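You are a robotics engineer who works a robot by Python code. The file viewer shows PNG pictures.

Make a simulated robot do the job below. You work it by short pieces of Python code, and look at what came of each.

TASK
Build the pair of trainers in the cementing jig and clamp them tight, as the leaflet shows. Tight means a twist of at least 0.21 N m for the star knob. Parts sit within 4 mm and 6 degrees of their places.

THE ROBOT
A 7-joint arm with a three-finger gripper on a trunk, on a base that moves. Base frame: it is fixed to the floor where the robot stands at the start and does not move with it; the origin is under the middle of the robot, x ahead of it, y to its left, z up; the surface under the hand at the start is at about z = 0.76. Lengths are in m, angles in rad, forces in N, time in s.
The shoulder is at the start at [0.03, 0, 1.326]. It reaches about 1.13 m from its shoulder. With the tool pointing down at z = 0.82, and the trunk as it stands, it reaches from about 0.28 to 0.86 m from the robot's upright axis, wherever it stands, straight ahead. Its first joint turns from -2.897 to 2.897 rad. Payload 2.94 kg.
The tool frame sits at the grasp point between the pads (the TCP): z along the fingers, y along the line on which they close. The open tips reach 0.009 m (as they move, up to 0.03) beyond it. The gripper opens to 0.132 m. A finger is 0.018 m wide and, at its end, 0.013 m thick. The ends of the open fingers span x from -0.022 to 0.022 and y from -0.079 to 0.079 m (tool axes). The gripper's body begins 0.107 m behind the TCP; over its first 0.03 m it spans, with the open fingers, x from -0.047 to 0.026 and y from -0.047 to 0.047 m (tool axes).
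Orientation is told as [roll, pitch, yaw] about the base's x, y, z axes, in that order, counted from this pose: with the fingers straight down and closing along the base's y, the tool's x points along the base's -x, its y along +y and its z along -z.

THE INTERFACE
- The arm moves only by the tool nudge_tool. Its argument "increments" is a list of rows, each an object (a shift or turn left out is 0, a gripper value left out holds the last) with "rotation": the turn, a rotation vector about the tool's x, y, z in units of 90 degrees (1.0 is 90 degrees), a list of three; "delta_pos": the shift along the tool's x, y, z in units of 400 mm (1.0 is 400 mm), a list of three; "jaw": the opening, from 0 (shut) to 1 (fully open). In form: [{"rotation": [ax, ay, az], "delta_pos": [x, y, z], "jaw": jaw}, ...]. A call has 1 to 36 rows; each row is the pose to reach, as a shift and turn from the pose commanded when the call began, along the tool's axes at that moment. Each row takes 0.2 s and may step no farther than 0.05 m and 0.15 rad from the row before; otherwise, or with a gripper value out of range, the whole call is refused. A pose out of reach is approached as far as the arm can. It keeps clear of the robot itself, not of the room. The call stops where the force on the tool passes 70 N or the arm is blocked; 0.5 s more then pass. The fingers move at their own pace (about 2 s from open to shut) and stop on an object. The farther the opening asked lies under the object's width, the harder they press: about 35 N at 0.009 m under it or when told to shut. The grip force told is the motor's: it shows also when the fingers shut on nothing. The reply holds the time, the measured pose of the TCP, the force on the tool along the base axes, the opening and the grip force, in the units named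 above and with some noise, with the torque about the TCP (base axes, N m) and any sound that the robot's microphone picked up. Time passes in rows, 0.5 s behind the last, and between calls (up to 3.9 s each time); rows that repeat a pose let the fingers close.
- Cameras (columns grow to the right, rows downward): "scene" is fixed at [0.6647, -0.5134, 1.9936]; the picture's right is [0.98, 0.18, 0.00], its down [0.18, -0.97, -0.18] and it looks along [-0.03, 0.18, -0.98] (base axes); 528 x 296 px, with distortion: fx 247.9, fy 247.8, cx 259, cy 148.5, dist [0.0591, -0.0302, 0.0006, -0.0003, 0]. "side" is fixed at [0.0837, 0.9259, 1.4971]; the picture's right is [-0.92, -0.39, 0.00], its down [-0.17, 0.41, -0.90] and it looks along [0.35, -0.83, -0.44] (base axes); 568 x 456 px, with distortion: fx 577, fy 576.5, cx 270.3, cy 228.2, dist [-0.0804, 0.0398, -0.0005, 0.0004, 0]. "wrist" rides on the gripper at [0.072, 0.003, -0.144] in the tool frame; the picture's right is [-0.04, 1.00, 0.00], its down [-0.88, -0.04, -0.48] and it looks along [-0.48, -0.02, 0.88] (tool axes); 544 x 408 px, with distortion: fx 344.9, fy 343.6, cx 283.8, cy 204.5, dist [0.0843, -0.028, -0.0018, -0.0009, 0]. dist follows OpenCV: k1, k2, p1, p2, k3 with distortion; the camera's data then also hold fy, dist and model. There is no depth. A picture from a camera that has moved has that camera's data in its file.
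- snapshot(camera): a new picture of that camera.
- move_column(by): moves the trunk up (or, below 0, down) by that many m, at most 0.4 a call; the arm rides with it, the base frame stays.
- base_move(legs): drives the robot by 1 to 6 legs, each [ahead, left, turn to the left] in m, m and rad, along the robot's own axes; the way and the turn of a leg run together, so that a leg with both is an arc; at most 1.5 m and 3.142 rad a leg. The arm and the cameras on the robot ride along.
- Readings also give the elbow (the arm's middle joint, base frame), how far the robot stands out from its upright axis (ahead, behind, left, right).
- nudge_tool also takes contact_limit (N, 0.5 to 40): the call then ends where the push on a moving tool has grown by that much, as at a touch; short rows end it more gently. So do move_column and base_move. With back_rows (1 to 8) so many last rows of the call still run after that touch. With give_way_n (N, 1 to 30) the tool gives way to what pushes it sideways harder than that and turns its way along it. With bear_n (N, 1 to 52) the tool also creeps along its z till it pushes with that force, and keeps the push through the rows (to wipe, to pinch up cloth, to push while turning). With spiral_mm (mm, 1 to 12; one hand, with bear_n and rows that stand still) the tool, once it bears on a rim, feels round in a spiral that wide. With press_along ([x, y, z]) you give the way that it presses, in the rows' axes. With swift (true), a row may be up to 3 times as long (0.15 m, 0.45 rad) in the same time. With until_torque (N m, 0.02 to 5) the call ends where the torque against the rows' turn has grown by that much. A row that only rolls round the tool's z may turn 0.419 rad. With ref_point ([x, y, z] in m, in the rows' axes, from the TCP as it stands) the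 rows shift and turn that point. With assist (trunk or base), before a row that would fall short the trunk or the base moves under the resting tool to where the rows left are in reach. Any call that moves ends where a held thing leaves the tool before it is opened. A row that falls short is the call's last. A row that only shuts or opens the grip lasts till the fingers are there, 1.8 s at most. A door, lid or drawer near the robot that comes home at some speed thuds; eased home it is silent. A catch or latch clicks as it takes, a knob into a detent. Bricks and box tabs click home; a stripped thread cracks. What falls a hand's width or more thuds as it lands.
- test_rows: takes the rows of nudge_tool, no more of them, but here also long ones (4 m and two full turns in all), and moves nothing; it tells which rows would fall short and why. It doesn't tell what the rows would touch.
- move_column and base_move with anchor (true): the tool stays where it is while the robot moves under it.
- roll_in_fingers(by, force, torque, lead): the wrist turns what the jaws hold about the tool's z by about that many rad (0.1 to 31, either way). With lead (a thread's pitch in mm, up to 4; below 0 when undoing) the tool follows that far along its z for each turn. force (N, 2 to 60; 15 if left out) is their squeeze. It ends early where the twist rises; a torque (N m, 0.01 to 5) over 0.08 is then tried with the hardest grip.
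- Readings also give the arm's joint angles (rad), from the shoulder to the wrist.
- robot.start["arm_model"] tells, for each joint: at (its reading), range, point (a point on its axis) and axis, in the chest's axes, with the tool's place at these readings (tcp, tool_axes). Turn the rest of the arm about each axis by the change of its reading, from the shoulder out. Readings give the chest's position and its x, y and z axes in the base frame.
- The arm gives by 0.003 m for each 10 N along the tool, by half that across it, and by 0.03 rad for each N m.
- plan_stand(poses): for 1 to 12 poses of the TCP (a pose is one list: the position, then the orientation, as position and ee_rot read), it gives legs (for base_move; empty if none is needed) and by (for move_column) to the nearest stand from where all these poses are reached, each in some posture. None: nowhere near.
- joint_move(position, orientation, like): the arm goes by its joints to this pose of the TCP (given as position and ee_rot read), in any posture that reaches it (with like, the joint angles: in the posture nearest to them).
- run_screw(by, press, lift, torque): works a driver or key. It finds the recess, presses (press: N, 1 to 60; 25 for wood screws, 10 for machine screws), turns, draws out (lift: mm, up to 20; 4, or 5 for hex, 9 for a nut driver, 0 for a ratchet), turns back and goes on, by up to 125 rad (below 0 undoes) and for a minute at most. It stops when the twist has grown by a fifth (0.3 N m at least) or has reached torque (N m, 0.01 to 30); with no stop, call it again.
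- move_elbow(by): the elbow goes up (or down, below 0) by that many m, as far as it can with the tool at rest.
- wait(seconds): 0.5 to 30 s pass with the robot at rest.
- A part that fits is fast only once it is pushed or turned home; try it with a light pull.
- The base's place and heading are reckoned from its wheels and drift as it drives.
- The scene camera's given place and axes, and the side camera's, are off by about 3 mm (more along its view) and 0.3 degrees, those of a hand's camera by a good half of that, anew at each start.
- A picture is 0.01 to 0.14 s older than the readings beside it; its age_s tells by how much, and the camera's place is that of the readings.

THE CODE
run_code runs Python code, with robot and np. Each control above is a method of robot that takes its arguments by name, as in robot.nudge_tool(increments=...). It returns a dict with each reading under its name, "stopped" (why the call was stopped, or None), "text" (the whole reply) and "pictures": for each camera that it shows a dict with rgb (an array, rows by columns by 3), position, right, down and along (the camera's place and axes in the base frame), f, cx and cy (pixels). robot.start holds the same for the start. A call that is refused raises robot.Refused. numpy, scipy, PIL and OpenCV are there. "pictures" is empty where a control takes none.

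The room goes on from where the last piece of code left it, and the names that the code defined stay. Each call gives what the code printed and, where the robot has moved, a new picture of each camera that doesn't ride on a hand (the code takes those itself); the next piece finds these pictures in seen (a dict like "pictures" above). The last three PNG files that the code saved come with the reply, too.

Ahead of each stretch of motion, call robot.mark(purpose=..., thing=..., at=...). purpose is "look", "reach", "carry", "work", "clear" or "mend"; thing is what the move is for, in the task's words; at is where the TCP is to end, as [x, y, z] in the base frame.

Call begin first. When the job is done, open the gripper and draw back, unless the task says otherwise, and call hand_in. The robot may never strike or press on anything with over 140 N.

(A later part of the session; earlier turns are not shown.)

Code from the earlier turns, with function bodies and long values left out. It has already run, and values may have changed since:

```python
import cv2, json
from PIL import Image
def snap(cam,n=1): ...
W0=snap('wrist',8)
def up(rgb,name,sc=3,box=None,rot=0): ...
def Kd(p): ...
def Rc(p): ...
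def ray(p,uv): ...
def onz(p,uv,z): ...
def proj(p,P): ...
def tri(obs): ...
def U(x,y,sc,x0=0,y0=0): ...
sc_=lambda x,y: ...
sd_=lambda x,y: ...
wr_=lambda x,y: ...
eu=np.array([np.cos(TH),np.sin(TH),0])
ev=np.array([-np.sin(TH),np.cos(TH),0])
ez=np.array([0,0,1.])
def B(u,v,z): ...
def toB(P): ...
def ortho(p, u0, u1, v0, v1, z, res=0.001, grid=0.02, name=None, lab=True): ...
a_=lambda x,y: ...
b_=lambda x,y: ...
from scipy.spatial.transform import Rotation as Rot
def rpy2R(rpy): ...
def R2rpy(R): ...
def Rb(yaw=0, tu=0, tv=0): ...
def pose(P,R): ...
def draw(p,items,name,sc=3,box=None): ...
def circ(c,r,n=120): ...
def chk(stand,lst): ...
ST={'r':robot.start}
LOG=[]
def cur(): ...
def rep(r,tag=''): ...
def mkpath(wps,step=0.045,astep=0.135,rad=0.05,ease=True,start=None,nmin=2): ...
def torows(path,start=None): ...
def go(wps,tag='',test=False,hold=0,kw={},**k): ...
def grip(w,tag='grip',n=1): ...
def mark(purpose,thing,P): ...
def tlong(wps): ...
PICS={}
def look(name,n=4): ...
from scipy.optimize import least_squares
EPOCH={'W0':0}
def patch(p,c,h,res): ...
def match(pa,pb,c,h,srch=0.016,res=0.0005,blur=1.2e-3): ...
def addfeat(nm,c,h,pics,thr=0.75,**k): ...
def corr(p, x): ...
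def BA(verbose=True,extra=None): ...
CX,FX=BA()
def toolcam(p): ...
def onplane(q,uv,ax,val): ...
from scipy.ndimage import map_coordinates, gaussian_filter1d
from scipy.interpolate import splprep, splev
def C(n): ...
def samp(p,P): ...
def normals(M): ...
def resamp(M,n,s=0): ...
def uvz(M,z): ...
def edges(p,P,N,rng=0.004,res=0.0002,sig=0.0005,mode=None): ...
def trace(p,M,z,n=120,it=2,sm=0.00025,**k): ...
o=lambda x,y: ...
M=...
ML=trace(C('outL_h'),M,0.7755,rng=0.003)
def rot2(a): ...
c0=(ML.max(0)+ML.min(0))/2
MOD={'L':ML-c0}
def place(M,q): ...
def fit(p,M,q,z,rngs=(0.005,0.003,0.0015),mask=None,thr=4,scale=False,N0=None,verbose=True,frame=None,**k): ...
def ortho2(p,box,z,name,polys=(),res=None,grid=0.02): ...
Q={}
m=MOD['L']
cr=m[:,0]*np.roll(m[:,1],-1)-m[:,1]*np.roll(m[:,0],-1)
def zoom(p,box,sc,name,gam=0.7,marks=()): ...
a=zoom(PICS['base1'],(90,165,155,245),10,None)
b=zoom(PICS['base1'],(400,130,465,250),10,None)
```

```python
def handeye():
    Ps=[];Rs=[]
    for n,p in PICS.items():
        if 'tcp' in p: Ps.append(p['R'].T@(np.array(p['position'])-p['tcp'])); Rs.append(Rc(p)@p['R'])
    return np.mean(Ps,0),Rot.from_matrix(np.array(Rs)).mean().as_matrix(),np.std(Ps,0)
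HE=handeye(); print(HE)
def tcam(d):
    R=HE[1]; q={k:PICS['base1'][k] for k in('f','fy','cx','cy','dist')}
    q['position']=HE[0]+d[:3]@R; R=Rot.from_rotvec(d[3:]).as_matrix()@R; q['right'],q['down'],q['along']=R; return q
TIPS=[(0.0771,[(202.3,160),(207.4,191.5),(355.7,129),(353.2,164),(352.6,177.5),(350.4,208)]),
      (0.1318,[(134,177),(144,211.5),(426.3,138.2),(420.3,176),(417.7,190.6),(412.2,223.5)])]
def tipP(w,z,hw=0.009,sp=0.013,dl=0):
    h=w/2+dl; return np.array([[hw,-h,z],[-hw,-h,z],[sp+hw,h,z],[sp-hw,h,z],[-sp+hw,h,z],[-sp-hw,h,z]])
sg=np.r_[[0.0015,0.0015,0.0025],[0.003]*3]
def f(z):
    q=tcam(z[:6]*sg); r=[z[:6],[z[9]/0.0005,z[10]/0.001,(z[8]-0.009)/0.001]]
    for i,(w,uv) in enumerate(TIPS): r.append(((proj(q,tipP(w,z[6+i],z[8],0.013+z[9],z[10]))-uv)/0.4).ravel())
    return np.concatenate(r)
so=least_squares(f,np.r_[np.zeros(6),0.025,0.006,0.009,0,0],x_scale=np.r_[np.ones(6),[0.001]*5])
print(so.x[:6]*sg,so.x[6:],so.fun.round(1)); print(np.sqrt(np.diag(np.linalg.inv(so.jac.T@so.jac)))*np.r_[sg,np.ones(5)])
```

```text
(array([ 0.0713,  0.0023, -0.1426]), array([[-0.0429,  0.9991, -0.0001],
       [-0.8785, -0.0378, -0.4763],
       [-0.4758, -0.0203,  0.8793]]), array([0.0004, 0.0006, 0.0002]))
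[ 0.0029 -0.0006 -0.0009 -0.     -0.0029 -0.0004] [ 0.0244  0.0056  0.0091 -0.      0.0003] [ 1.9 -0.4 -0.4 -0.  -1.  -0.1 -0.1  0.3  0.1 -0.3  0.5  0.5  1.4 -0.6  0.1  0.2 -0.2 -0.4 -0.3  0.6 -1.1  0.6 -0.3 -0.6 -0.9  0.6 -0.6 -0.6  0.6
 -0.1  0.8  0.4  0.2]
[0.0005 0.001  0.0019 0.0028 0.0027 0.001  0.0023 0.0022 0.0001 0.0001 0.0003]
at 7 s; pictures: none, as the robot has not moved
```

```python
CX['W']=so.x[:6]*sg
def tipz(w):
    L=0.054;h0=0.0233
    return 0.0275-L*(1-np.sqrt(1-((w/2-h0)/L)**2))
print([ (w,round(tipz(w),4)) for w in (0.1318,0.077,0.06,0.04,0.025,0.015,0)])
def grasp3(M,xr):
    # outline M (x along the length); two fingers on +y side. returns centre (part frame), yaw, width
    D=resamp(M,1500); best=None
    for a in np.arange(-12,12.01,0.1):
        X=(D-[xr,0])@rot2(a)
        f1=X[(X[:,0]>0.004)&(X[:,0]<0.022),1].max(); f2=X[(X[:,0]<-0.004)&(X[:,0]>-0.022),1].max(); th=X[abs(X[:,0])<0.009,1].min()
        if best is None or abs(f1-f2)<best[0]: best=(abs(f1-f2),a,max(f1,f2),th)
    _,a,f1,th=best
    return np.array([xr,0])+rot2(a)@[0,(f1+th)/2],a,f1-th
G={k:grasp3(MOD[k],-0.025) for k in 'LR'}; print(G)
Q['outL']=fit(C('outL_h'),MOD['L'],Q['outL'],0.7755); Q['outR']=fit(C('outL_h'),MOD['R'],Q['outR'][:3],0.7755)
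g=place(G['L'][0][None],Q['outL'])[0]; ya=Q['outL'][2]+G['L'][1]; print(g,ya)
mark('reach','left outsole',B(*g,0.797))
go([(B(g[0],g[1],0.86),Rb(ya),G['L'][2]+0.008),(B(g[0],g[1],0.815),Rb(ya),None)],'pre outL')
p=look('outL_p'); p['name']='outL_p'; up(p['rgb'],'a.png',2)
def look(name,n=4):
    p=snap('wrist',n); P,R=cur(); p['tcp']=P; p['R']=R; p['w']=ST['r']['grip_width']; p['name']=name; PICS[name]=p; EPOCH[name]=EP; return p
EP=1
def nofinger(p,P,M=None):
    # drop outline points that lie on or next to yellow pads / dark links
    rgb=p['rgb'].astype(np.float32); hsv=cv2.cvtColor(p['rgb'],cv2.COLOR_RGB2HSV)
    m=fingermask(p); uv=np.atleast_2d(proj(p,P)); x=np.clip(uv[:,0].round().astype(int),0,543); y=np.clip(uv[:,1].round().astype(int),0,407)
    return m[y,x]==0
def fingermask(p,pad=3):
    q=tcam(CX['W']); w=p['w']; zt=tipz(w)-0.001; m=np.zeros((408,544),np.uint8); h=w/2
    def hull(pts):
        uv=proj(q,np.array(pts)); uv=uv[uv[:,0]>-5000]
        if len(uv)>2: cv2.fillConvexPoly(m,cv2.convexHull(uv.astype(np.float32)).round().astype(np.int32),255)
    for s_,x0,x1 in [(-1,-0.0095,0.0095),(1,0.0035,0.0225),(1,-0.0225,-0.0035)]:
        hull([[x,s_*y,z] for x in(x0,x1) for y,z in[(h,zt),(h+0.008,zt),(h+0.014,zt-0.01),(h,zt-0.022),(h+0.014,zt-0.022)]])
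        hull([[x,s_*y,z] for x in(x0-0.001,x1+0.001) for y in(h,h+0.02) for z in(zt-0.018,zt-0.085)])
        hull([[x,s_*y,z] for x in(x0-0.001,x1+0.001) for y,z in[(h,zt-0.075),(h+0.02,zt-0.075),(0.02,-0.107),(0.045,-0.107)]])
    m[385:]=255
    return cv2.dilate(m,np.ones((2*pad+1,2*pad+1),np.uint8))
pc=C('outL_p'); im=p['rgb'].copy(); im[fingermask(pc)>0]//=2; up(im,'a.png',2)
for z in (0.772,0.7755,0.779):
    fit(C('outL_h'),MOD['L'],Q['outL'],z,scale='s',mask=nofinger); fit(pc,MOD['L'],Q['outL'],z,scale='s',mask=nofinger)
print(handeye())
```

```text
[(0.1318, np.float64(0.0067)), (0.077, np.float64(0.0253)), (0.06, np.float64(0.0271)), (0.04, np.float64(0.0274)), (0.025, np.float64(0.0264)), (0.015, np.float64(0.0251)), (0, np.float64(0.0222))]
{'L': (array([-0.0251,  0.0014]), np.float64(2.899999999999947), np.float64(0.05902763384570283)), 'R': (array([-0.0249, -0.0017]), np.float64(3.799999999999944), np.float64(0.05924667558363193))}
  fit [ 0.7551  0.203  -0.1059] n 120 inl 120 rms 0.23
  fit [ 0.7544  0.1135 -0.768 ] n 118 inl 109 rms 0.28
[0.73   0.2044] 2.7941076600857895
pre outL t=8.0 uvz [0.7306 0.2067 0.8154] yaw 2.85 zaxis [ 0.0048  0.0032 -1.    ] F [ 0.3087  0.3933 -0.6   ] T [-0.0045 -0.0219  0.    ] w 0.067 ff 0.0 stop None
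    ["joints allow a turn about the tool's z of: [2.618, -3.316]"]
  fit [ 0.7564  0.203  -0.094   0.0127] n 120 inl 120 rms 0.23
  fit [ 0.7583  0.2043 -0.2389  0.0262] n 120 inl 120 rms 0.24
  fit [ 0.7551  0.203  -0.0938  0.0005] n 120 inl 120 rms 0.23
  fit [ 0.7564  0.2044 -0.2398  0.0071] n 120 inl 120 rms 0.24
  fit [ 0.7537  0.2029 -0.0936 -0.0116] n 120 inl 120 rms 0.23
  fit [ 0.7545  0.2045 -0.2406 -0.012 ] n 120 inl 120 rms 0.23
(array([ 0.0716,  0.0025, -0.143 ]), array([[-0.0428,  0.9991,  0.0005],
       [-0.8786, -0.0374, -0.4761],
       [-0.4756, -0.0209,  0.8794]]), array([0.0006, 0.0006, 0.0008]))
at 8 s; pictures: scene, side, a.png
```

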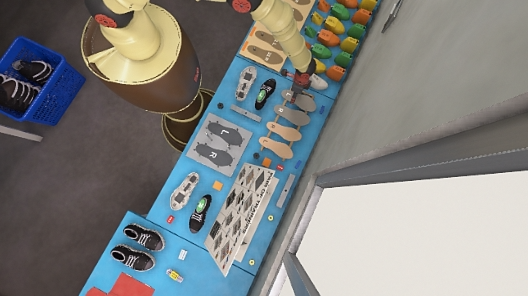

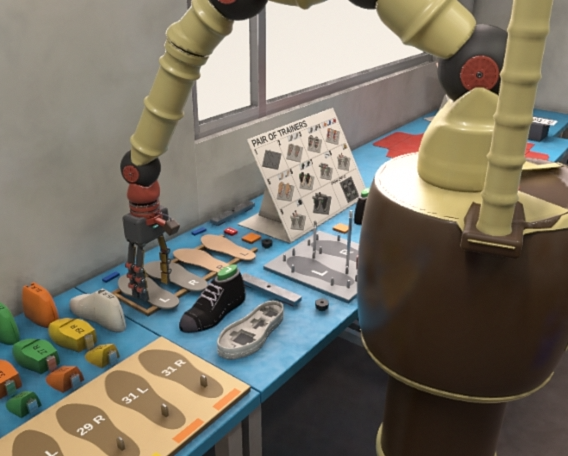

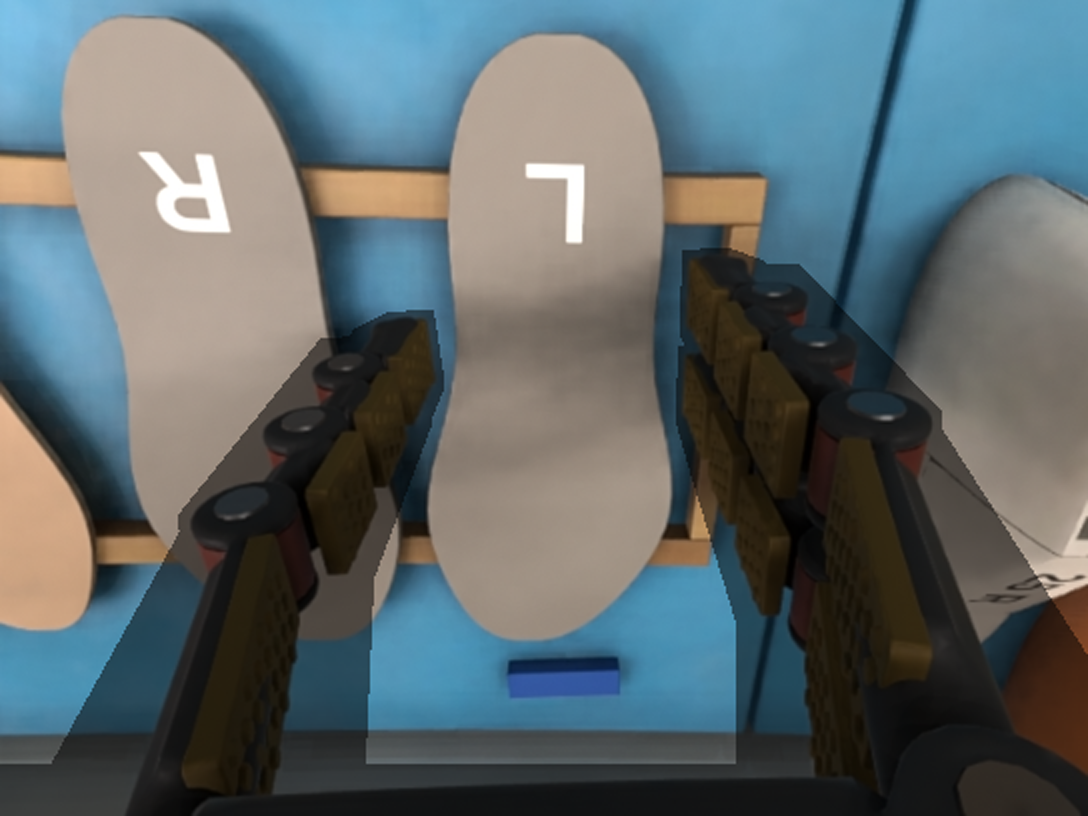

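```python
HE=handeye()
def campose(p):
    R=Rc(p).T@HE[1]; return np.array(p['position'])-R@HE[0],R
def rel(a,b): return a[1].T@(b[0]-a[0]), Rot.from_matrix(a[1].T@b[1]).as_rotvec()
rd=lambda n:(PICS[n]['tcp'],PICS[n]['R'])
for a,b,t in [('base1','outL_h',(B(0.715,0.19,0.92),Rb())),('outL_h','outL_p',(B(g[0],g[1],0.815),Rb(ya)))]:
    print('cmd ',*rel(rd(a),t)); print('read',*rel(rd(a),rd(b))); print('cam ',*rel(campose(PICS[a]),campose(PICS[b])))
for n in ['W0','base1','outL_h','outL_p']:
    P,R=campose(PICS[n]); print(n,toB(P),toB(R[:,2]),'|',toB(PICS[n]['tcp']),toB(PICS[n]['R'][:,2]))
print(robot.snapshot(camera='wrist')['text'], robot.snapshot(camera='wrist')['taken'])
print(robot.start['pictures']['wrist']['position'],W0['position'],robot.start['pictures']['wrist']['along'],W0['along'])
AM=robot.start['arm_model']
def FK(r,full=False):
    q=np.array(r['joint angles'])-AM['at']; R=np.eye(3); t=np.zeros(3); J=[]
    for i in range(7):
        a=np.array(AM['axis'][i]); a=a/np.linalg.norm(a); p_=np.array(AM['point'][i]); J.append(R@p_+t)
        Ri=Rot.from_rotvec(a*q[i]).as_matrix(); t=t+R@(p_-Ri@p_); R=R@Ri
    Cx=np.array(r['chest axes']).T; c=np.array(r['chest position'])
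    if full: return np.array(J)@Cx.T+c
    return c+Cx@(R@AM['tcp']+t), Cx@R@np.array(AM['tool_axes']).T
for tag,r in [('0',robot.start)]+LOG:
    P,R=FK(r); print(tag,toB(P),toB(R[:,2]),r['chest position'],r['chest axes'][2])
```

```text
cmd  [-0.4069  0.5035  0.2069] [ 0.0026 -0.0034  0.2658]
read [-0.4047  0.5045  0.2067] [ 0.0022 -0.0004  0.269 ]
cam  [-0.4038  0.5062  0.2066] [ 0.0037 -0.0025  0.2661]
cmd  [-0.0176  0.0141  0.1051] [ 0.0001 -0.003  -0.052 ]
read [-0.0181  0.0164  0.1047] [-0.0031 -0.0079 -0.053 ]
cam  [-0.017   0.0161  0.103 ] [-0.0014 -0.0064 -0.0518]
W0 [ 0.3501 -0.389   1.1271] [-0.0014  0.0018 -1.    ] | [ 0.3496 -0.3889  1.1272] [-0.0022  0.0004 -1.    ]
base1 [ 0.4562 -0.4037  1.1259] [-0.0051  0.003  -1.    ] | [ 0.4555 -0.4032  1.1266] [-0.0037  0.0021 -1.    ]
outL_h [0.7127 0.191  0.9197] [-0.0021 -0.0004 -1.    ] | [0.7127 0.1904 0.9202] [-0.003  0.    -1.   ]
outL_p [0.7295 0.2071 0.8167] [ 0.0042  0.0012 -1.    ] | [0.7306 0.2067 0.8154] [ 0.0048  0.0032 -1.    ]
taken 
[ 0.166  -0.4642  1.2702] [ 0.166  -0.4642  1.2702] [ 0.4748 -0.0187 -0.8798] [ 0.4748 -0.0187 -0.8798]
0 [ 0.3467 -0.3861  1.1297] [ 0.0012 -0.0014 -1.    ] [0.0025, -0.0028, 1.3246] [0.002, -0.0025, 1.0]
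base [ 0.4525 -0.3999  1.1278] [-0.002  -0.0004 -1.    ] [0.0992, -0.0439, 1.3243] [0.0029, -0.003, 1.0]
hover outL [0.7109 0.1931 0.9211] [-0.0005 -0.0022 -1.    ] [0.103, -0.0385, 1.3237] [0.0058, 0.0012, 1.0]
pre outL [0.7275 0.208  0.8181] [ 0.0068 -0.0003 -1.    ] [0.1032, -0.0392, 1.3241] [0.0063, 0.0013, 1.0]
at 8 s; pictures: none, as the robot has not moved
```

```python
HES=[(p['R'].T@(np.array(p['position'])-p['tcp']),Rc(p)@p['R']) for p in PICS.values() if 'tcp' in p]
def handeye():
    return np.mean([a for a,b in HES],0),Rot.from_matrix(np.array([b for a,b in HES])).mean().as_matrix()
ST['pose']=campose(PICS['outL_p'])
def cur(): return ST['pose'][0].copy(),ST['pose'][1].copy()
def rep(r,tag=''):
    global HE
    ST['r']=r; LOG.append((tag,{k:v for k,v in r.items() if k!='pictures'}))
    p=robot.snapshot(camera='wrist')['pictures']['wrist']; P,R=np.array(r['position']),rpy2R(r['ee_rot'])
    HES.append((R.T@(np.array(p['position'])-P),Rc(p)@R)); HE=handeye(); ST['pose']=campose(p); P,R=cur()
    rv=Rot.from_matrix(R@Rb().T).as_euler('zxy',degrees=True)
    print(tag,'t=%.1f'%r['t'],'uvz',toB(P),'yaw %.2f'%rv[0],'zax',toB(R[:,2])[:2],'F',toB(r['contact_force']).round(1),'T',toB(r['wrist_torque']).round(2),'w',r['grip_width'],'ff',r['finger_force'],'stop',r['stopped'])
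    ex=[l for l in r['text'].split('\n') if l.split(':')[0] not in ('t','position','ee_rot','contact_force','wrist_torque','grip_width','finger_force','joint angles','elbow','trunk travel left (down, up)','robot x, y, heading','stands out','chest position','chest axes',"joints allow a turn about the tool's z of")]
    if ex: print('   ',ex)
    return r
def yawnow():
    return Rot.from_matrix(cur()[1]@Rb().T).as_euler('zxy',degrees=True)[0]
MOD['L']=MOD['L']*0.991; MOD['R']=MOD['R']*0.991
G={k:grasp3(MOD[k],-0.025) for k in 'LR'}
q=fit(C('outL_p'),MOD['L'],Q['outL'],0.7785,mask=nofinger); Q['outL']=q
Q['outR']=fit(C('outL_p'),MOD['R'],Q['outR'],0.7785,mask=nofinger)
g=place(G['L'][0][None],q)[0]; ya=q[2]+G['L'][1]; print(g,ya)
go([(B(g[0],g[1],0.7975),Rb(ya),None)],'down',step=0.008,kw=dict(contact_limit=6))
p=look('outL_d'); up(p['rgb'],'a.png',2)
```

```text
fit [ 0.7548  0.2045 -0.2386] n 120 inl 120 rms 0.24
  fit [ 0.7538  0.116  -1.0253] n 80 inl 79 rms 0.27
[0.7297 0.2059] 2.6614130419320996
down t=9.3 uvz [0.7308 0.205  0.7965] yaw 2.90 zax [ 0.0015 -0.0003] F [ 0.2 -0.8 -0.2] T [ 0.01  0.04 -0.01] w 0.067 ff 0.0 stop None
at 9 s; pictures: scene, side, a.png
```

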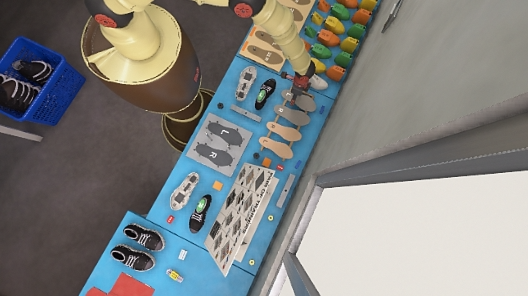

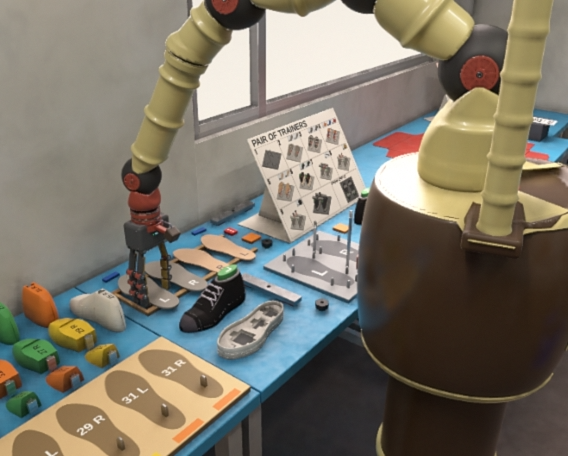

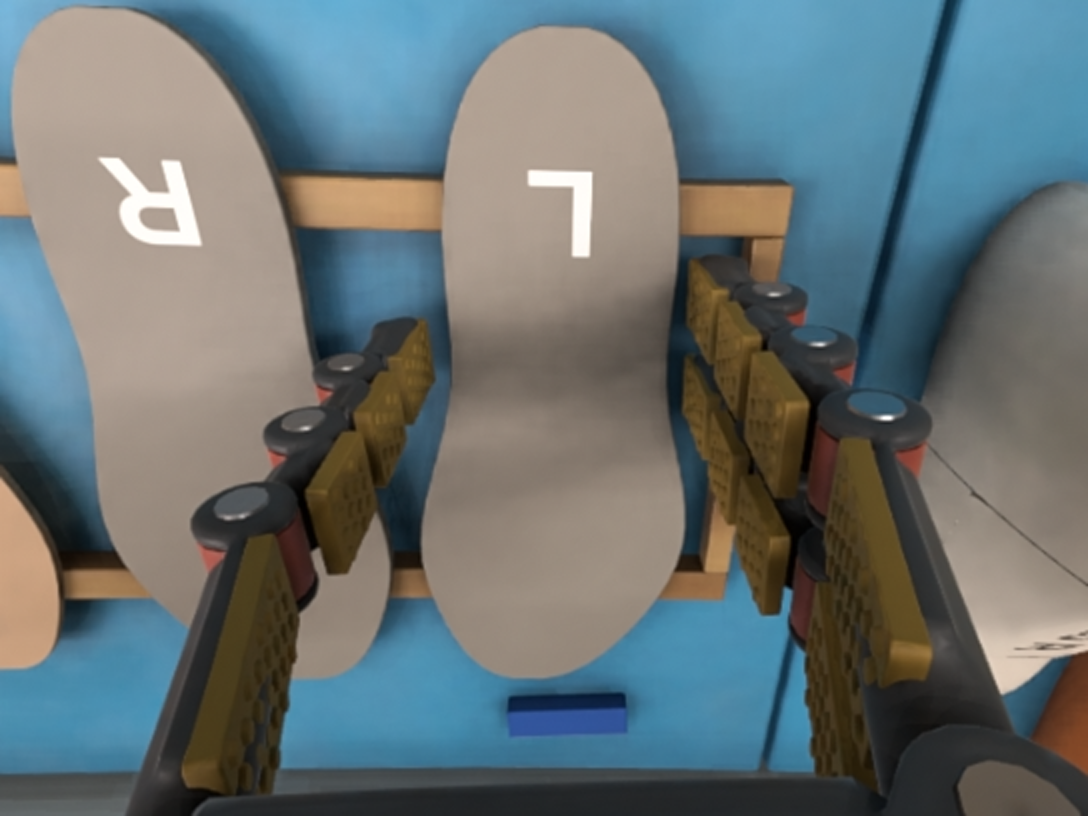

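```python
fit(C('outL_d'),MOD['L'],Q['outL'],0.7785,mask=nofinger,scale='s')
grip(0.052)
p=look('outL_g'); up(p['rgb'],'a.png',2)
fit(C('outL_g'),MOD['L'],Q['outL'],0.7785,mask=nofinger,scale='s')
```

```text
fit [ 0.753   0.2037 -0.2267 -0.0151] n 120 inl 119 rms 0.23
grip t=10.2 uvz [0.7312 0.2051 0.7969] yaw 2.90 zax [ 0.0008 -0.0015] F [ 0.2 -1.4  1.5] T [0.04 0.04 0.01] w 0.0601 ff 26.5 stop None
    ['mean force: [-0.32, -0.05, 0.46]']
  fit [ 0.7534  0.2032 -0.4968 -0.01  ] n 87 inl 87 rms 0.22
at 10 s; pictures: scene, side, a.png
```

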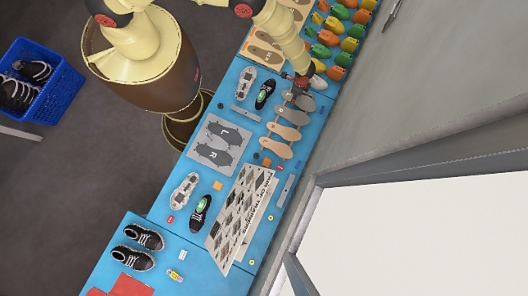

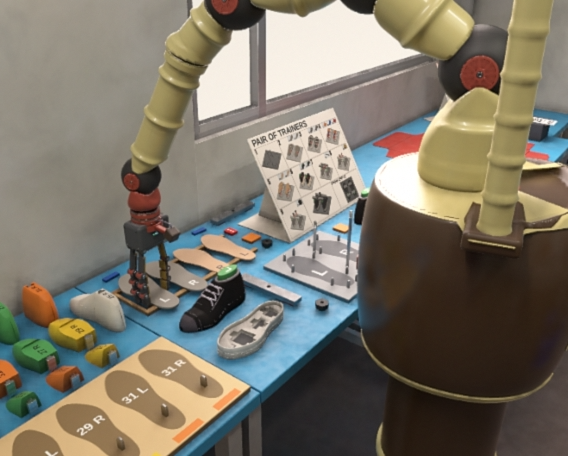

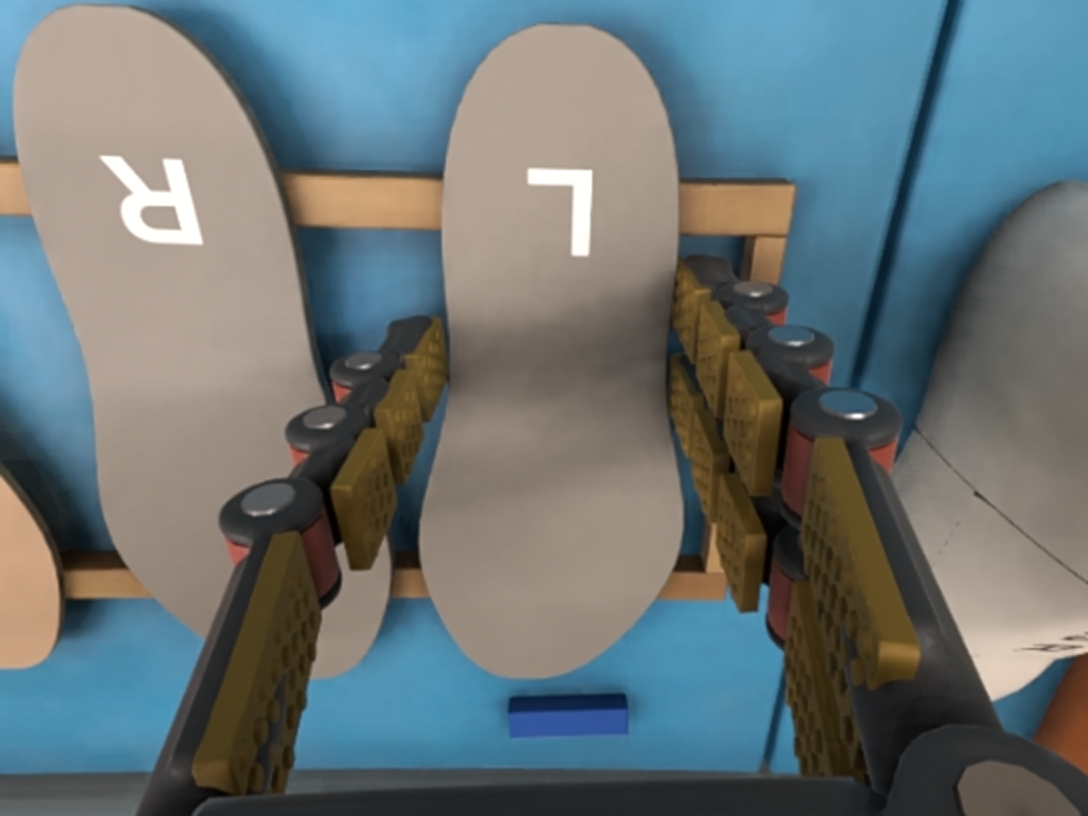

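```python
MOD['L']=MOD['L']/0.991*0.998; MOD['R']=MOD['R']/0.991*0.998
G={k:grasp3(MOD[k],-0.025) for k in 'LR'}
def tframe(X,z):  # in-hand plane: forward=-x_tool, left=+y_tool, depth z along the tool
    return np.stack([-X[...,0],X[...,1],np.zeros(X.shape[:-1])+z],-1)
def handcam(p):
    q=tcam(CX['W']); q['rgb']=p['rgb']; q['w']=p['w']; return q
def inhand(p,M,q0,z,**k):
    return fit(handcam(p),M,q0,z,frame=tframe,mask=nofinger,**k)
h=inhand(PICS['outL_g'],MOD['L'],[0.023,-0.002,-3.2],0.021,scale='s')
def hand_for(target,h):
    ya=target[2]-h[2]; return np.array(target[:2])-rot2(ya)@np.array(h[:2]),ya
Q['jigL']=np.array([0.4940,-0.1190,-0.05])
g,ya=hand_for(Q['jigL'],h); print(g,ya)
P,_=cur()
mark('carry','left outsole',B(*g,0.797))
go([(P+[0,0,0.125],None,None),(B(g[0]+0.02,g[1]+0.04,0.925),Rb(ya),None),(B(g[0],g[1],0.84),Rb(ya),None)],'hover jigL',rad=0.07)
p=look('jigL_h'); up(p['rgb'],'a.png',2)
h=inhand(p,MOD['L'],h[:3],0.021,scale='s')
ortho2(C(p),(0.36,0.63,-0.32,-0.05),0.773,'b.png');
```

```text
fit [ 0.0236 -0.003  -3.3918 -0.0014] n 87 inl 87 rms 0.22
[ 0.4703 -0.1173] 3.3417998358212793
hover jigL t=14.1 uvz [ 0.4696 -0.1179  0.8398] yaw 3.03 zax [-0.0012 -0.0006] F [ 0.3 -0.4 -0.3] T [-0.01 -0.    0.02] w 0.0601 ff 26.0 stop None
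  fit [ 0.0236 -0.003  -3.3751 -0.0031] n 87 inl 82 rms 0.30
at 14 s; pictures: scene, side, a.png, b.png
```

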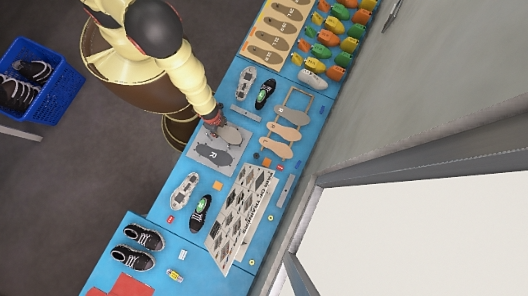

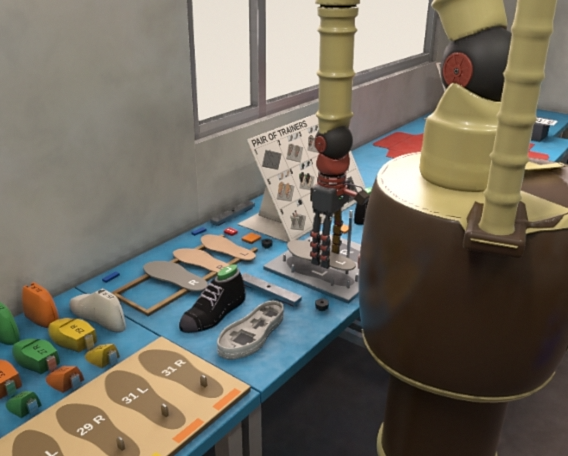

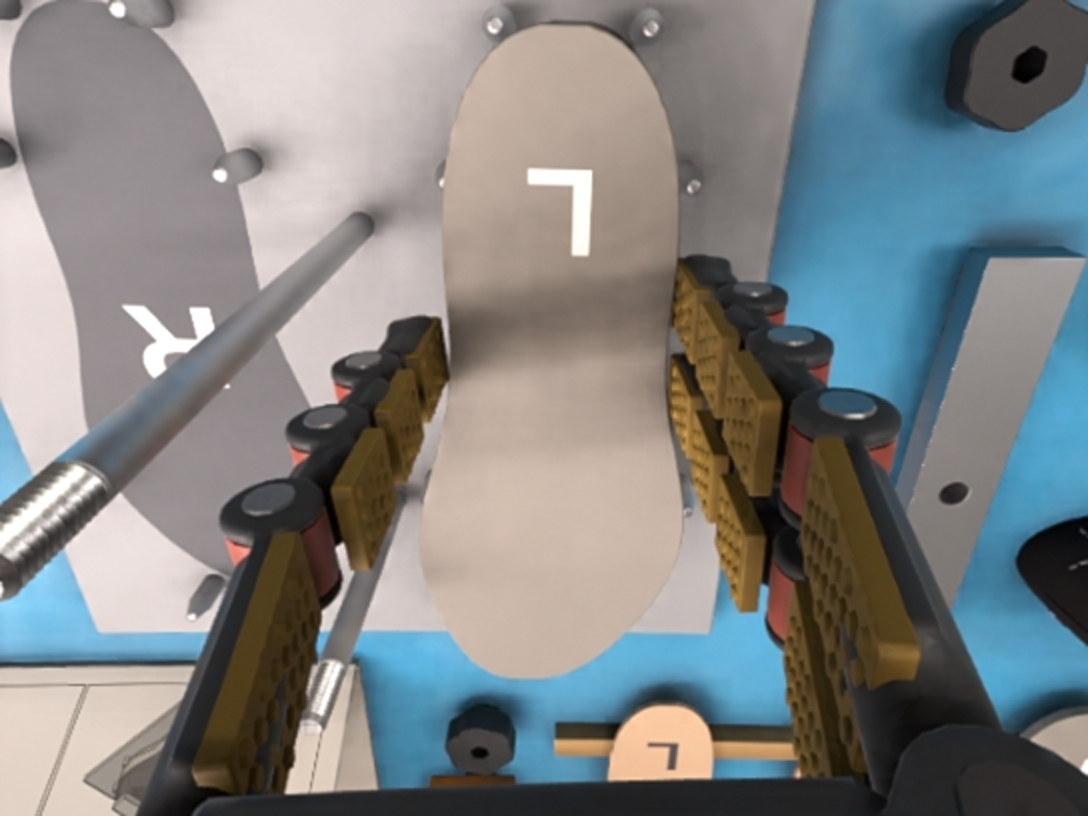

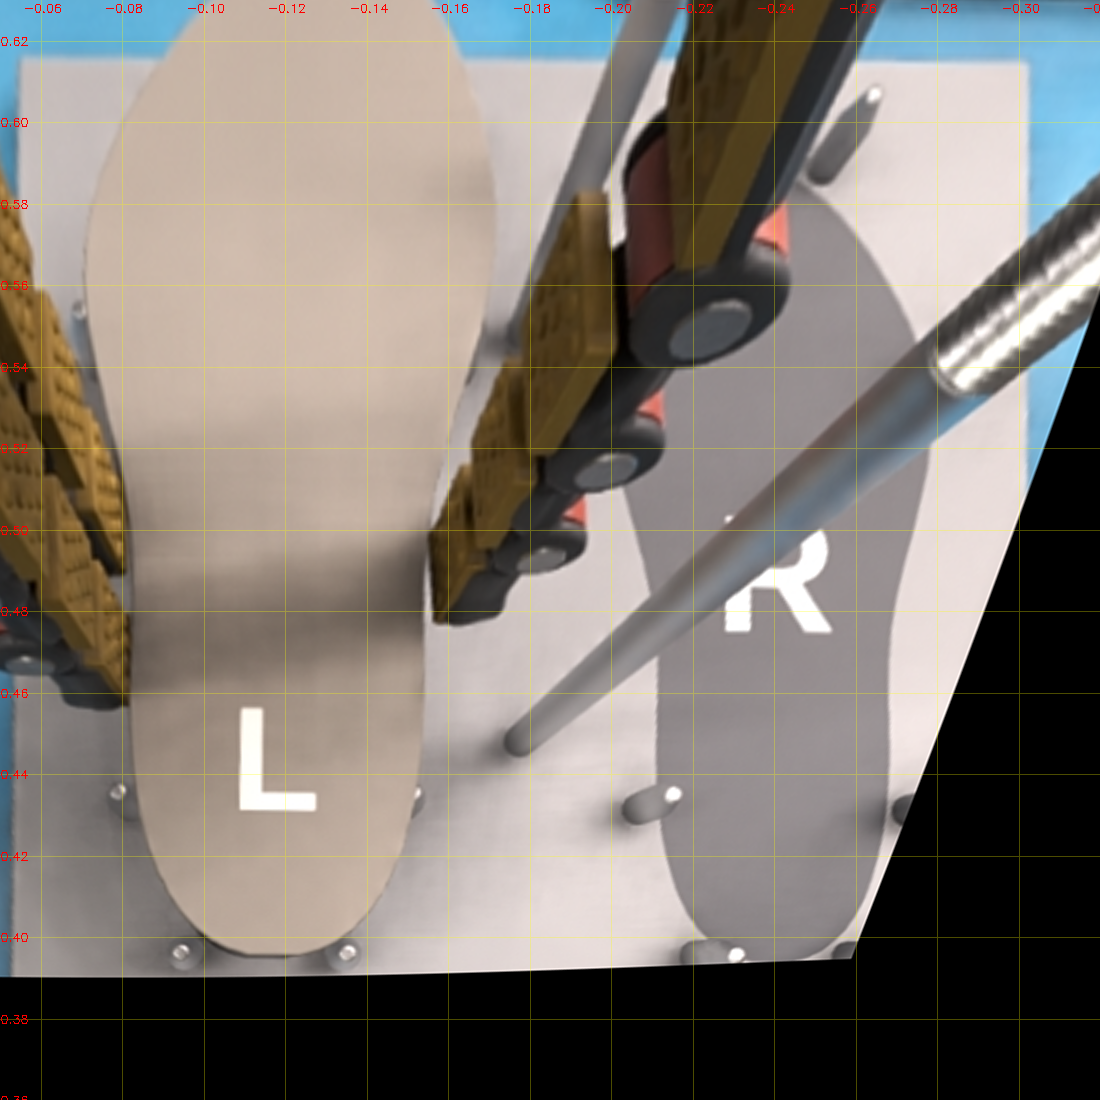

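```python
def rect(a,b,n=25,m=0.08):
    t=np.linspace(-0.5+m,0.5-m,n); o=np.ones(n)*0.5
    M=np.r_[np.c_[o*a,t*b],np.c_[-t*a,o*b],np.c_[-o*a,-t*b],np.c_[t*a,-o*b]]
    N=np.repeat(np.array([[1,0],[0,1],[-1,0],[0,-1.]]),n,0); return M,N
def heldmask(Mh,h,z,extra=()):
    def f(p,P,M=None):
        m=fingermask(p); q=tcam(CX['W'])
        if Mh is not None:
            uv=proj(q,tframe(place(Mh,h),z)); cv2.fillPoly(m,[uv.round().astype(np.int32)],255); cv2.polylines(m,[uv.round().astype(np.int32)],True,255,9)
        for a,b in RODS:
            uv=proj(p,np.linspace(a,b,12)); 
            for i in range(11):
                if uv[i,0]>-5000 and uv[i+1,0]>-5000: cv2.line(m,tuple(uv[i].round().astype(int)),tuple(uv[i+1].round().astype(int)),255,int(8+345*0.008/np.linalg.norm(np.linspace(a,b,12)[i+1]-p['position'])))
        uv=np.atleast_2d(proj(p,P)); x=np.clip(uv[:,0].round().astype(int),0,543); y=np.clip(uv[:,1].round().astype(int),0,407)
        return m[y,x]==0
    return f
RODS=[(B(0.4485,-0.178,0.773),B(0.4485,-0.178,0.926)),(B(0.547,-0.178,0.773),B(0.547,-0.178,0.866))]
def sides(p,q,a,b,z,mask):
    M,N=rect(a,b,40); X=place(M,q); Nn=N@rot2(q[2]).T; P=uvz(X,z); d,s_=edges(p,P,uvz(Nn,0),rng=0.005); ok=(s_>4)&mask(p,P)
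    out=[]
    for k in range(4):
        i=np.arange(40*k,40*k+40); i=i[ok[i]]
        if len(i)<4: out.append(None); continue
        Y=X[i]+Nn[i]*d[i,None]; ax=0 if k%2==0 else 1; med=np.median(d[i]); gd=abs(d[i]-med)<0.0012
        co=np.polyfit(Y[gd,1-ax]-q[1-ax],Y[gd,ax],1); out.append((round(co[1],4),round(np.degrees(co[0])*(1 if ax else -1),2),int(gd.sum())))
    return out
for z in (0.770,0.773):
  for n,mk in [('base1',heldmask(None,0,0)),('W0',heldmask(None,0,0)),('jigL_h',heldmask(MOD['L'],h,0.021))]:
    print(z,n,sides(C(n),[0.492,-0.179,-0.3],0.247,0.248,z,mk))
    fit(C(n),MOD['R'],[0.492,-0.239,-0.9],z,mask=mk,scale='s')
    if n=='base1': fit(C(n),MOD['L'],[0.492,-0.118,0],z,mask=mk)
```

```text
0.77 base1 [(np.float64(0.6189), np.float64(-0.55), 26), (np.float64(-0.0537), np.float64(-0.48), 15), (np.float64(0.3693), np.float64(-0.43), 40), (np.float64(-0.3039), np.float64(-0.61), 40)]
  fit [ 0.4934 -0.2392 -1.064   0.0068] n 120 inl 117 rms 0.30
  fit [ 0.4938 -0.1171 -0.1707] n 40 inl 38 rms 0.32
0.77 W0 [(np.float64(0.6194), np.float64(-0.32), 35), None, (np.float64(0.3698), np.float64(-0.38), 40), (np.float64(-0.3042), np.float64(-0.42), 40)]
  fit [ 0.4945 -0.2395 -0.9394  0.0068] n 119 inl 115 rms 0.29
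0.77 jigL_h [(np.float64(0.6188), np.float64(-0.3), 5), (np.float64(-0.0529), np.float64(-0.46), 13), None, (np.float64(-0.3045), np.float64(-0.25), 7)]
  fit [ 0.4929 -0.2401 -0.6053  0.019 ] n 66 inl 64 rms 0.29
0.773 base1 [(np.float64(0.6174), np.float64(-0.47), 25), (np.float64(-0.0558), np.float64(-0.39), 15), (np.float64(0.3695), np.float64(-0.42), 39), (np.float64(-0.3046), np.float64(-0.59), 40)]
  fit [ 0.4928 -0.2402 -1.0634  0.0008] n 120 inl 117 rms 0.29
  fit [ 0.4939 -0.1189 -0.1563] n 41 inl 38 rms 0.28
0.773 W0 [(np.float64(0.6177), np.float64(-0.47), 35), None, (np.float64(0.3693), np.float64(-0.4), 40), (np.float64(-0.3048), np.float64(-0.42), 40)]
  fit [ 0.4932 -0.2405 -0.9387  0.0007] n 119 inl 115 rms 0.29
0.773 jigL_h [(np.float64(0.6157), np.float64(-0.24), 5), (np.float64(-0.0537), np.float64(-0.39), 13), None, (np.float64(-0.3019), np.float64(-0.26), 5)]
  fit [ 0.4915 -0.2384 -0.6062  0.0047] n 66 inl 64 rms 0.29
at 14 s; pictures: none, as the robot has not moved
```

```python
ZJ=0.772
JL=np.array([-0.0002,0.0608,0.45]); JR=np.array([-0.0002,-0.0608,-0.45])
Mp,Np=rect(0.2488,0.2493,40)
ML_=place(MOD['L']*1.005,JL); MR_=place(MOD['R']*1.005,JR)
def jigfit(p,q,mask,parts='PLR',**k):
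    Ms=[];Ns=[]
    if 'P' in parts: Ms.append(Mp);Ns.append(Np)
    if 'L' in parts: Ms.append(ML_);Ns.append(normals(ML_))
    if 'R' in parts: Ms.append(MR_);Ns.append(normals(MR_))
    return fit(p,np.vstack(Ms),q,ZJ,mask=mask,N0=np.vstack(Ns),**k)
def comp(q,r): return np.r_[place(np.array(r[:2])[None],q)[0],q[2]+r[2]]
jigfit(C('base1'),[0.492,-0.179,-0.3],heldmask(None,0,0),scale='s')
JIG=jigfit(C('jigL_h'),[0.492,-0.179,-0.3],heldmask(MOD['L'],h,0.021),'PR')
print(comp(JIG,JL))
def rel_to_cam(p):  # offset between the steering pose and the picture's pose (zero when both come from one snapshot)
    return toB(cur()[0]-campose(p)[0])
print(rel_to_cam(PICS['jigL_h']))
g,ya=hand_for(comp(JIG,JL),h); print(g,ya)
go([(B(g[0],g[1],0.832),Rb(ya),None),(B(g[0],g[1],0.8215),Rb(ya),None)],'above pins',step=0.01,rad=0.003)
p=look('jigL_p'); up(p['rgb'],'a.png',2)
h=inhand(p,MOD['L'],h[:3],0.021,scale='s')
J2=jigfit(C(p),JIG,heldmask(MOD['L'],h,0.021),'PR'); print(hand_for(comp(J2,JL),h))
```

```text
fit [ 0.4937 -0.1793 -0.5048 -0.0007] n 283 inl 275 rms 0.33
  fit [ 0.4922 -0.1781 -0.2794] n 96 inl 92 rms 0.30
[ 0.4923 -0.1173  0.1706]
[0. 0. 0.]
[ 0.4686 -0.1158] 3.5456714197591417
above pins t=15.2 uvz [ 0.468  -0.1163  0.8215] yaw 3.38 zax [-0.003   0.0008] F [-0.4  0.7 -0.8] T [-0.01  0.01 -0.02] w 0.0601 ff 26.6 stop None
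  fit [ 0.0235 -0.0031 -3.4242 -0.0035] n 88 inl 88 rms 0.30
  fit [ 0.4909 -0.1789 -0.5195] n 80 inl 73 rms 0.28
(array([ 0.4677, -0.1164]), np.float64(3.3547054482241063))
at 15 s; pictures: scene, side, a.png
```

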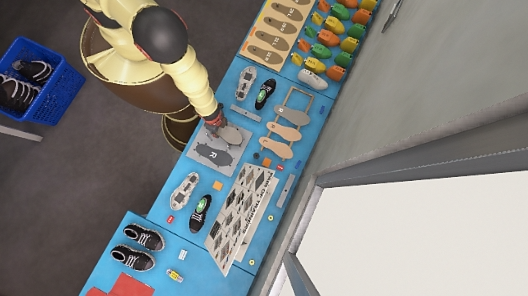

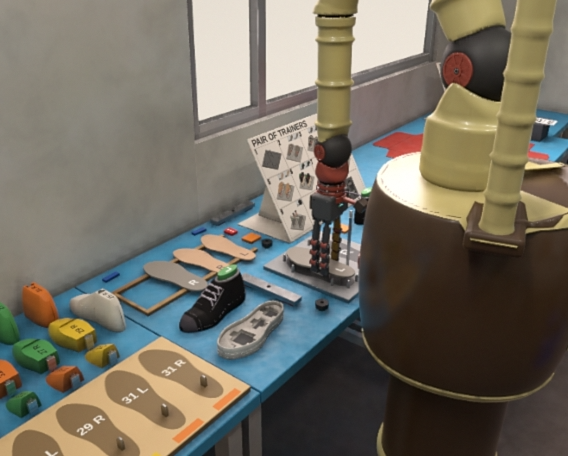

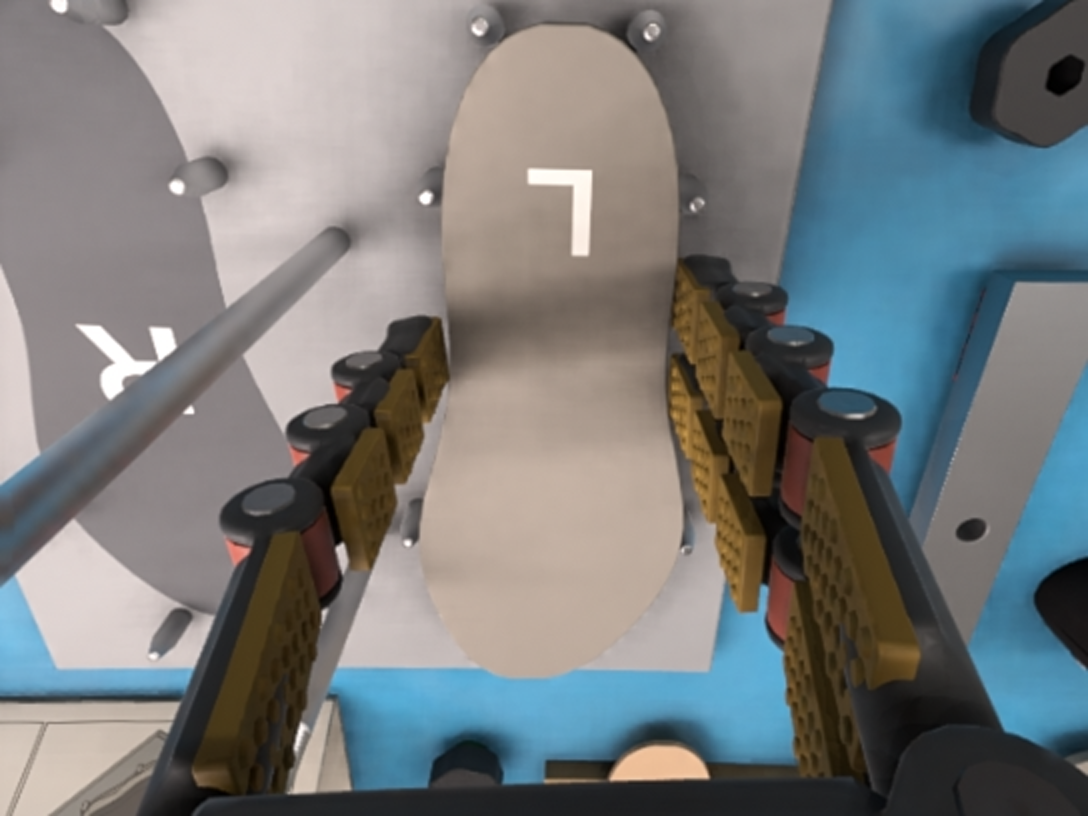

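```python
g,ya=hand_for(comp(J2,JL),h); ya-=0.25
go([(B(g[0],g[1]-0.0001,0.7955),Rb(ya),None)],'set',step=0.004,kw=dict(contact_limit=4))
p=look('jigL_d'); up(p['rgb'],'a.png',2)
h2=inhand(p,MOD['L'],h[:3],0.021,scale='s')
```

```text
set t=17.4 uvz [ 0.4683 -0.1158  0.8009] yaw 3.40 zax [-0.0027  0.0017] F [ 1.1  0.2 -1.1] T [ 0.03 -0.02 -0.05] w 0.0601 ff 26.4 stop stopped in row 8: the force on the tool changed by as much as was asked; the commanded pose now lies on the row's line, as far along as the tool got
    ["stopped in row 8: the force on the tool changed by as much as was asked; the commanded pose now lies on the row's line, as far along as the tool got"]
  fit [ 0.0236 -0.0029 -3.2973 -0.0037] n 89 inl 87 rms 0.30
at 17 s; pictures: scene, side, a.png
```

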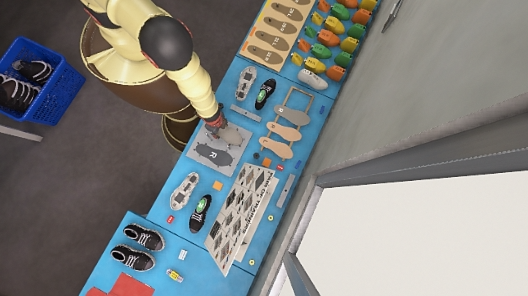

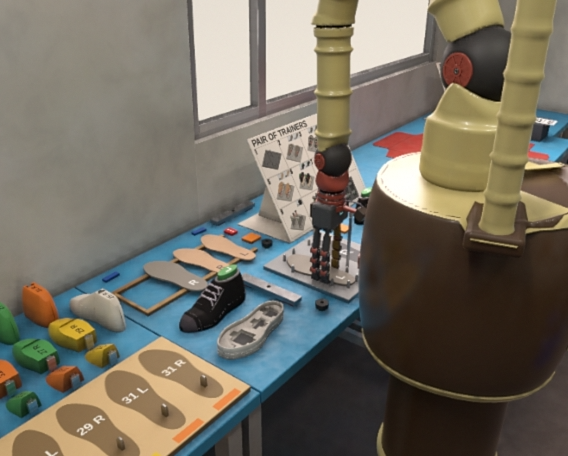

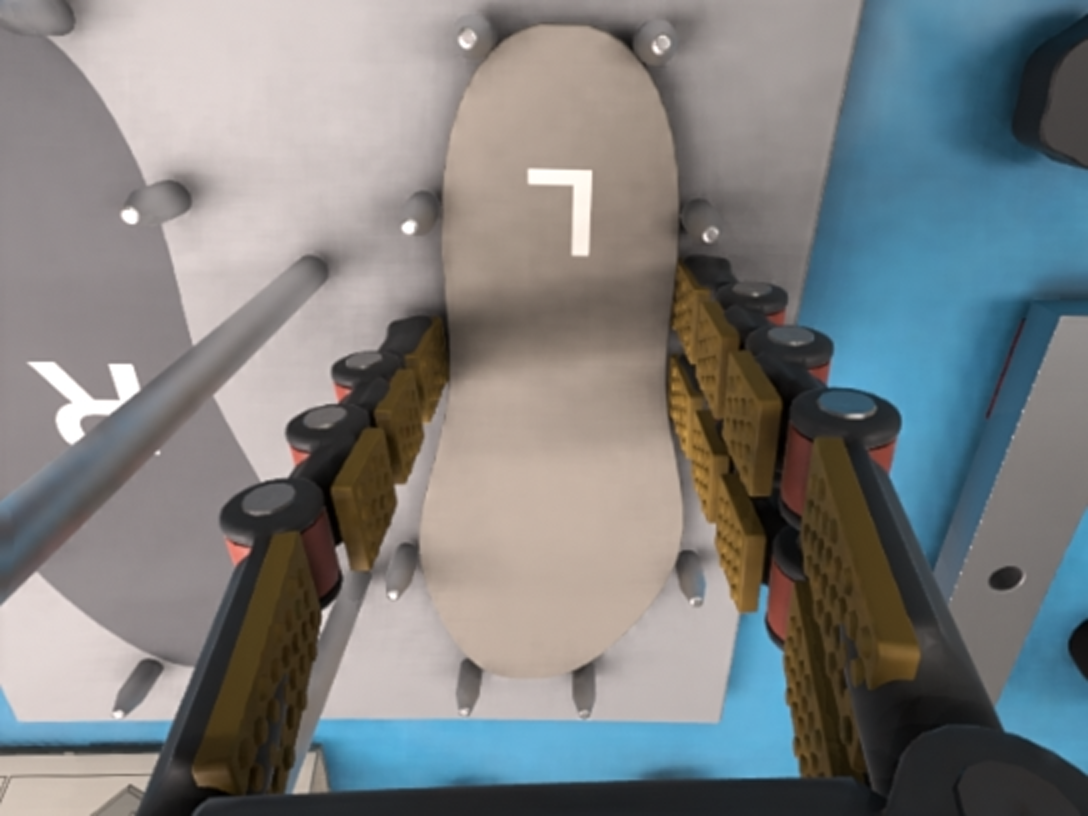

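```python
def tipz(w):
    L=0.054;h0=0.0233
    return 0.0275-L*(1-np.sqrt(1-((w/2-h0)/L)**2))   # as seen; the touch is 0.002 deeper
P,_=cur(); mark('clear','left outsole',P+[0,0,0.1])
grip(0.068,'open')
qR=fit(C('outL_d'),MOD['R'],Q['outR'],0.776,mask=nofinger); qR=fit(C('outL_h'),MOD['R'],Q['outR'],0.776,mask=nofinger)
g=place(G['R'][0][None],qR)[0]; ya=qR[2]+G['R'][1]; print(g,ya)
mark('reach','right outsole',B(*g,0.799))
go([(P+[0,0,0.13],None,None),(B(g[0]-0.02,g[1]-0.02,0.93),Rb(ya),0.069),(B(g[0],g[1],0.822),Rb(ya),None)],'pre outR',rad=0.06)
p=look('outR_p'); up(p['rgb'],'a.png',2)
qR=fit(C(p),MOD['R'],qR,0.776,mask=nofinger,scale='s')
ortho2(corr({**seen['scene'],'name':'S'},CX),(0.36,0.63,-0.32,-0.05),0.773,'b.png');
```

```text
open t=18.3 uvz [ 0.467  -0.1163  0.8003] yaw 3.43 zax [-0.0043  0.0015] F [ 0.1  0.  -0.1] T [ 0.01 -0.03  0.01] w 0.068 ff 0.1 stop None
    ['mean force: [0.15, -0.14, 0.39]']
  fit [ 0.7541  0.1149 -0.8263] n 76 inl 71 rms 0.28
  fit [ 0.7542  0.1136 -0.7554] n 97 inl 97 rms 0.25
[0.7293 0.1122] 3.044626474950048
pre outR t=22.2 uvz [0.7304 0.1132 0.8246] yaw 3.05 zax [ 0.0062 -0.0037] F [-0.3  0.1  0.2] T [-0.03 -0.02  0.01] w 0.068 ff 0.1 stop None
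  fit [ 0.7549  0.1133 -0.8362 -0.001 ] n 120 inl 120 rms 0.24
at 22 s; pictures: scene, side, a.png, b.png
```

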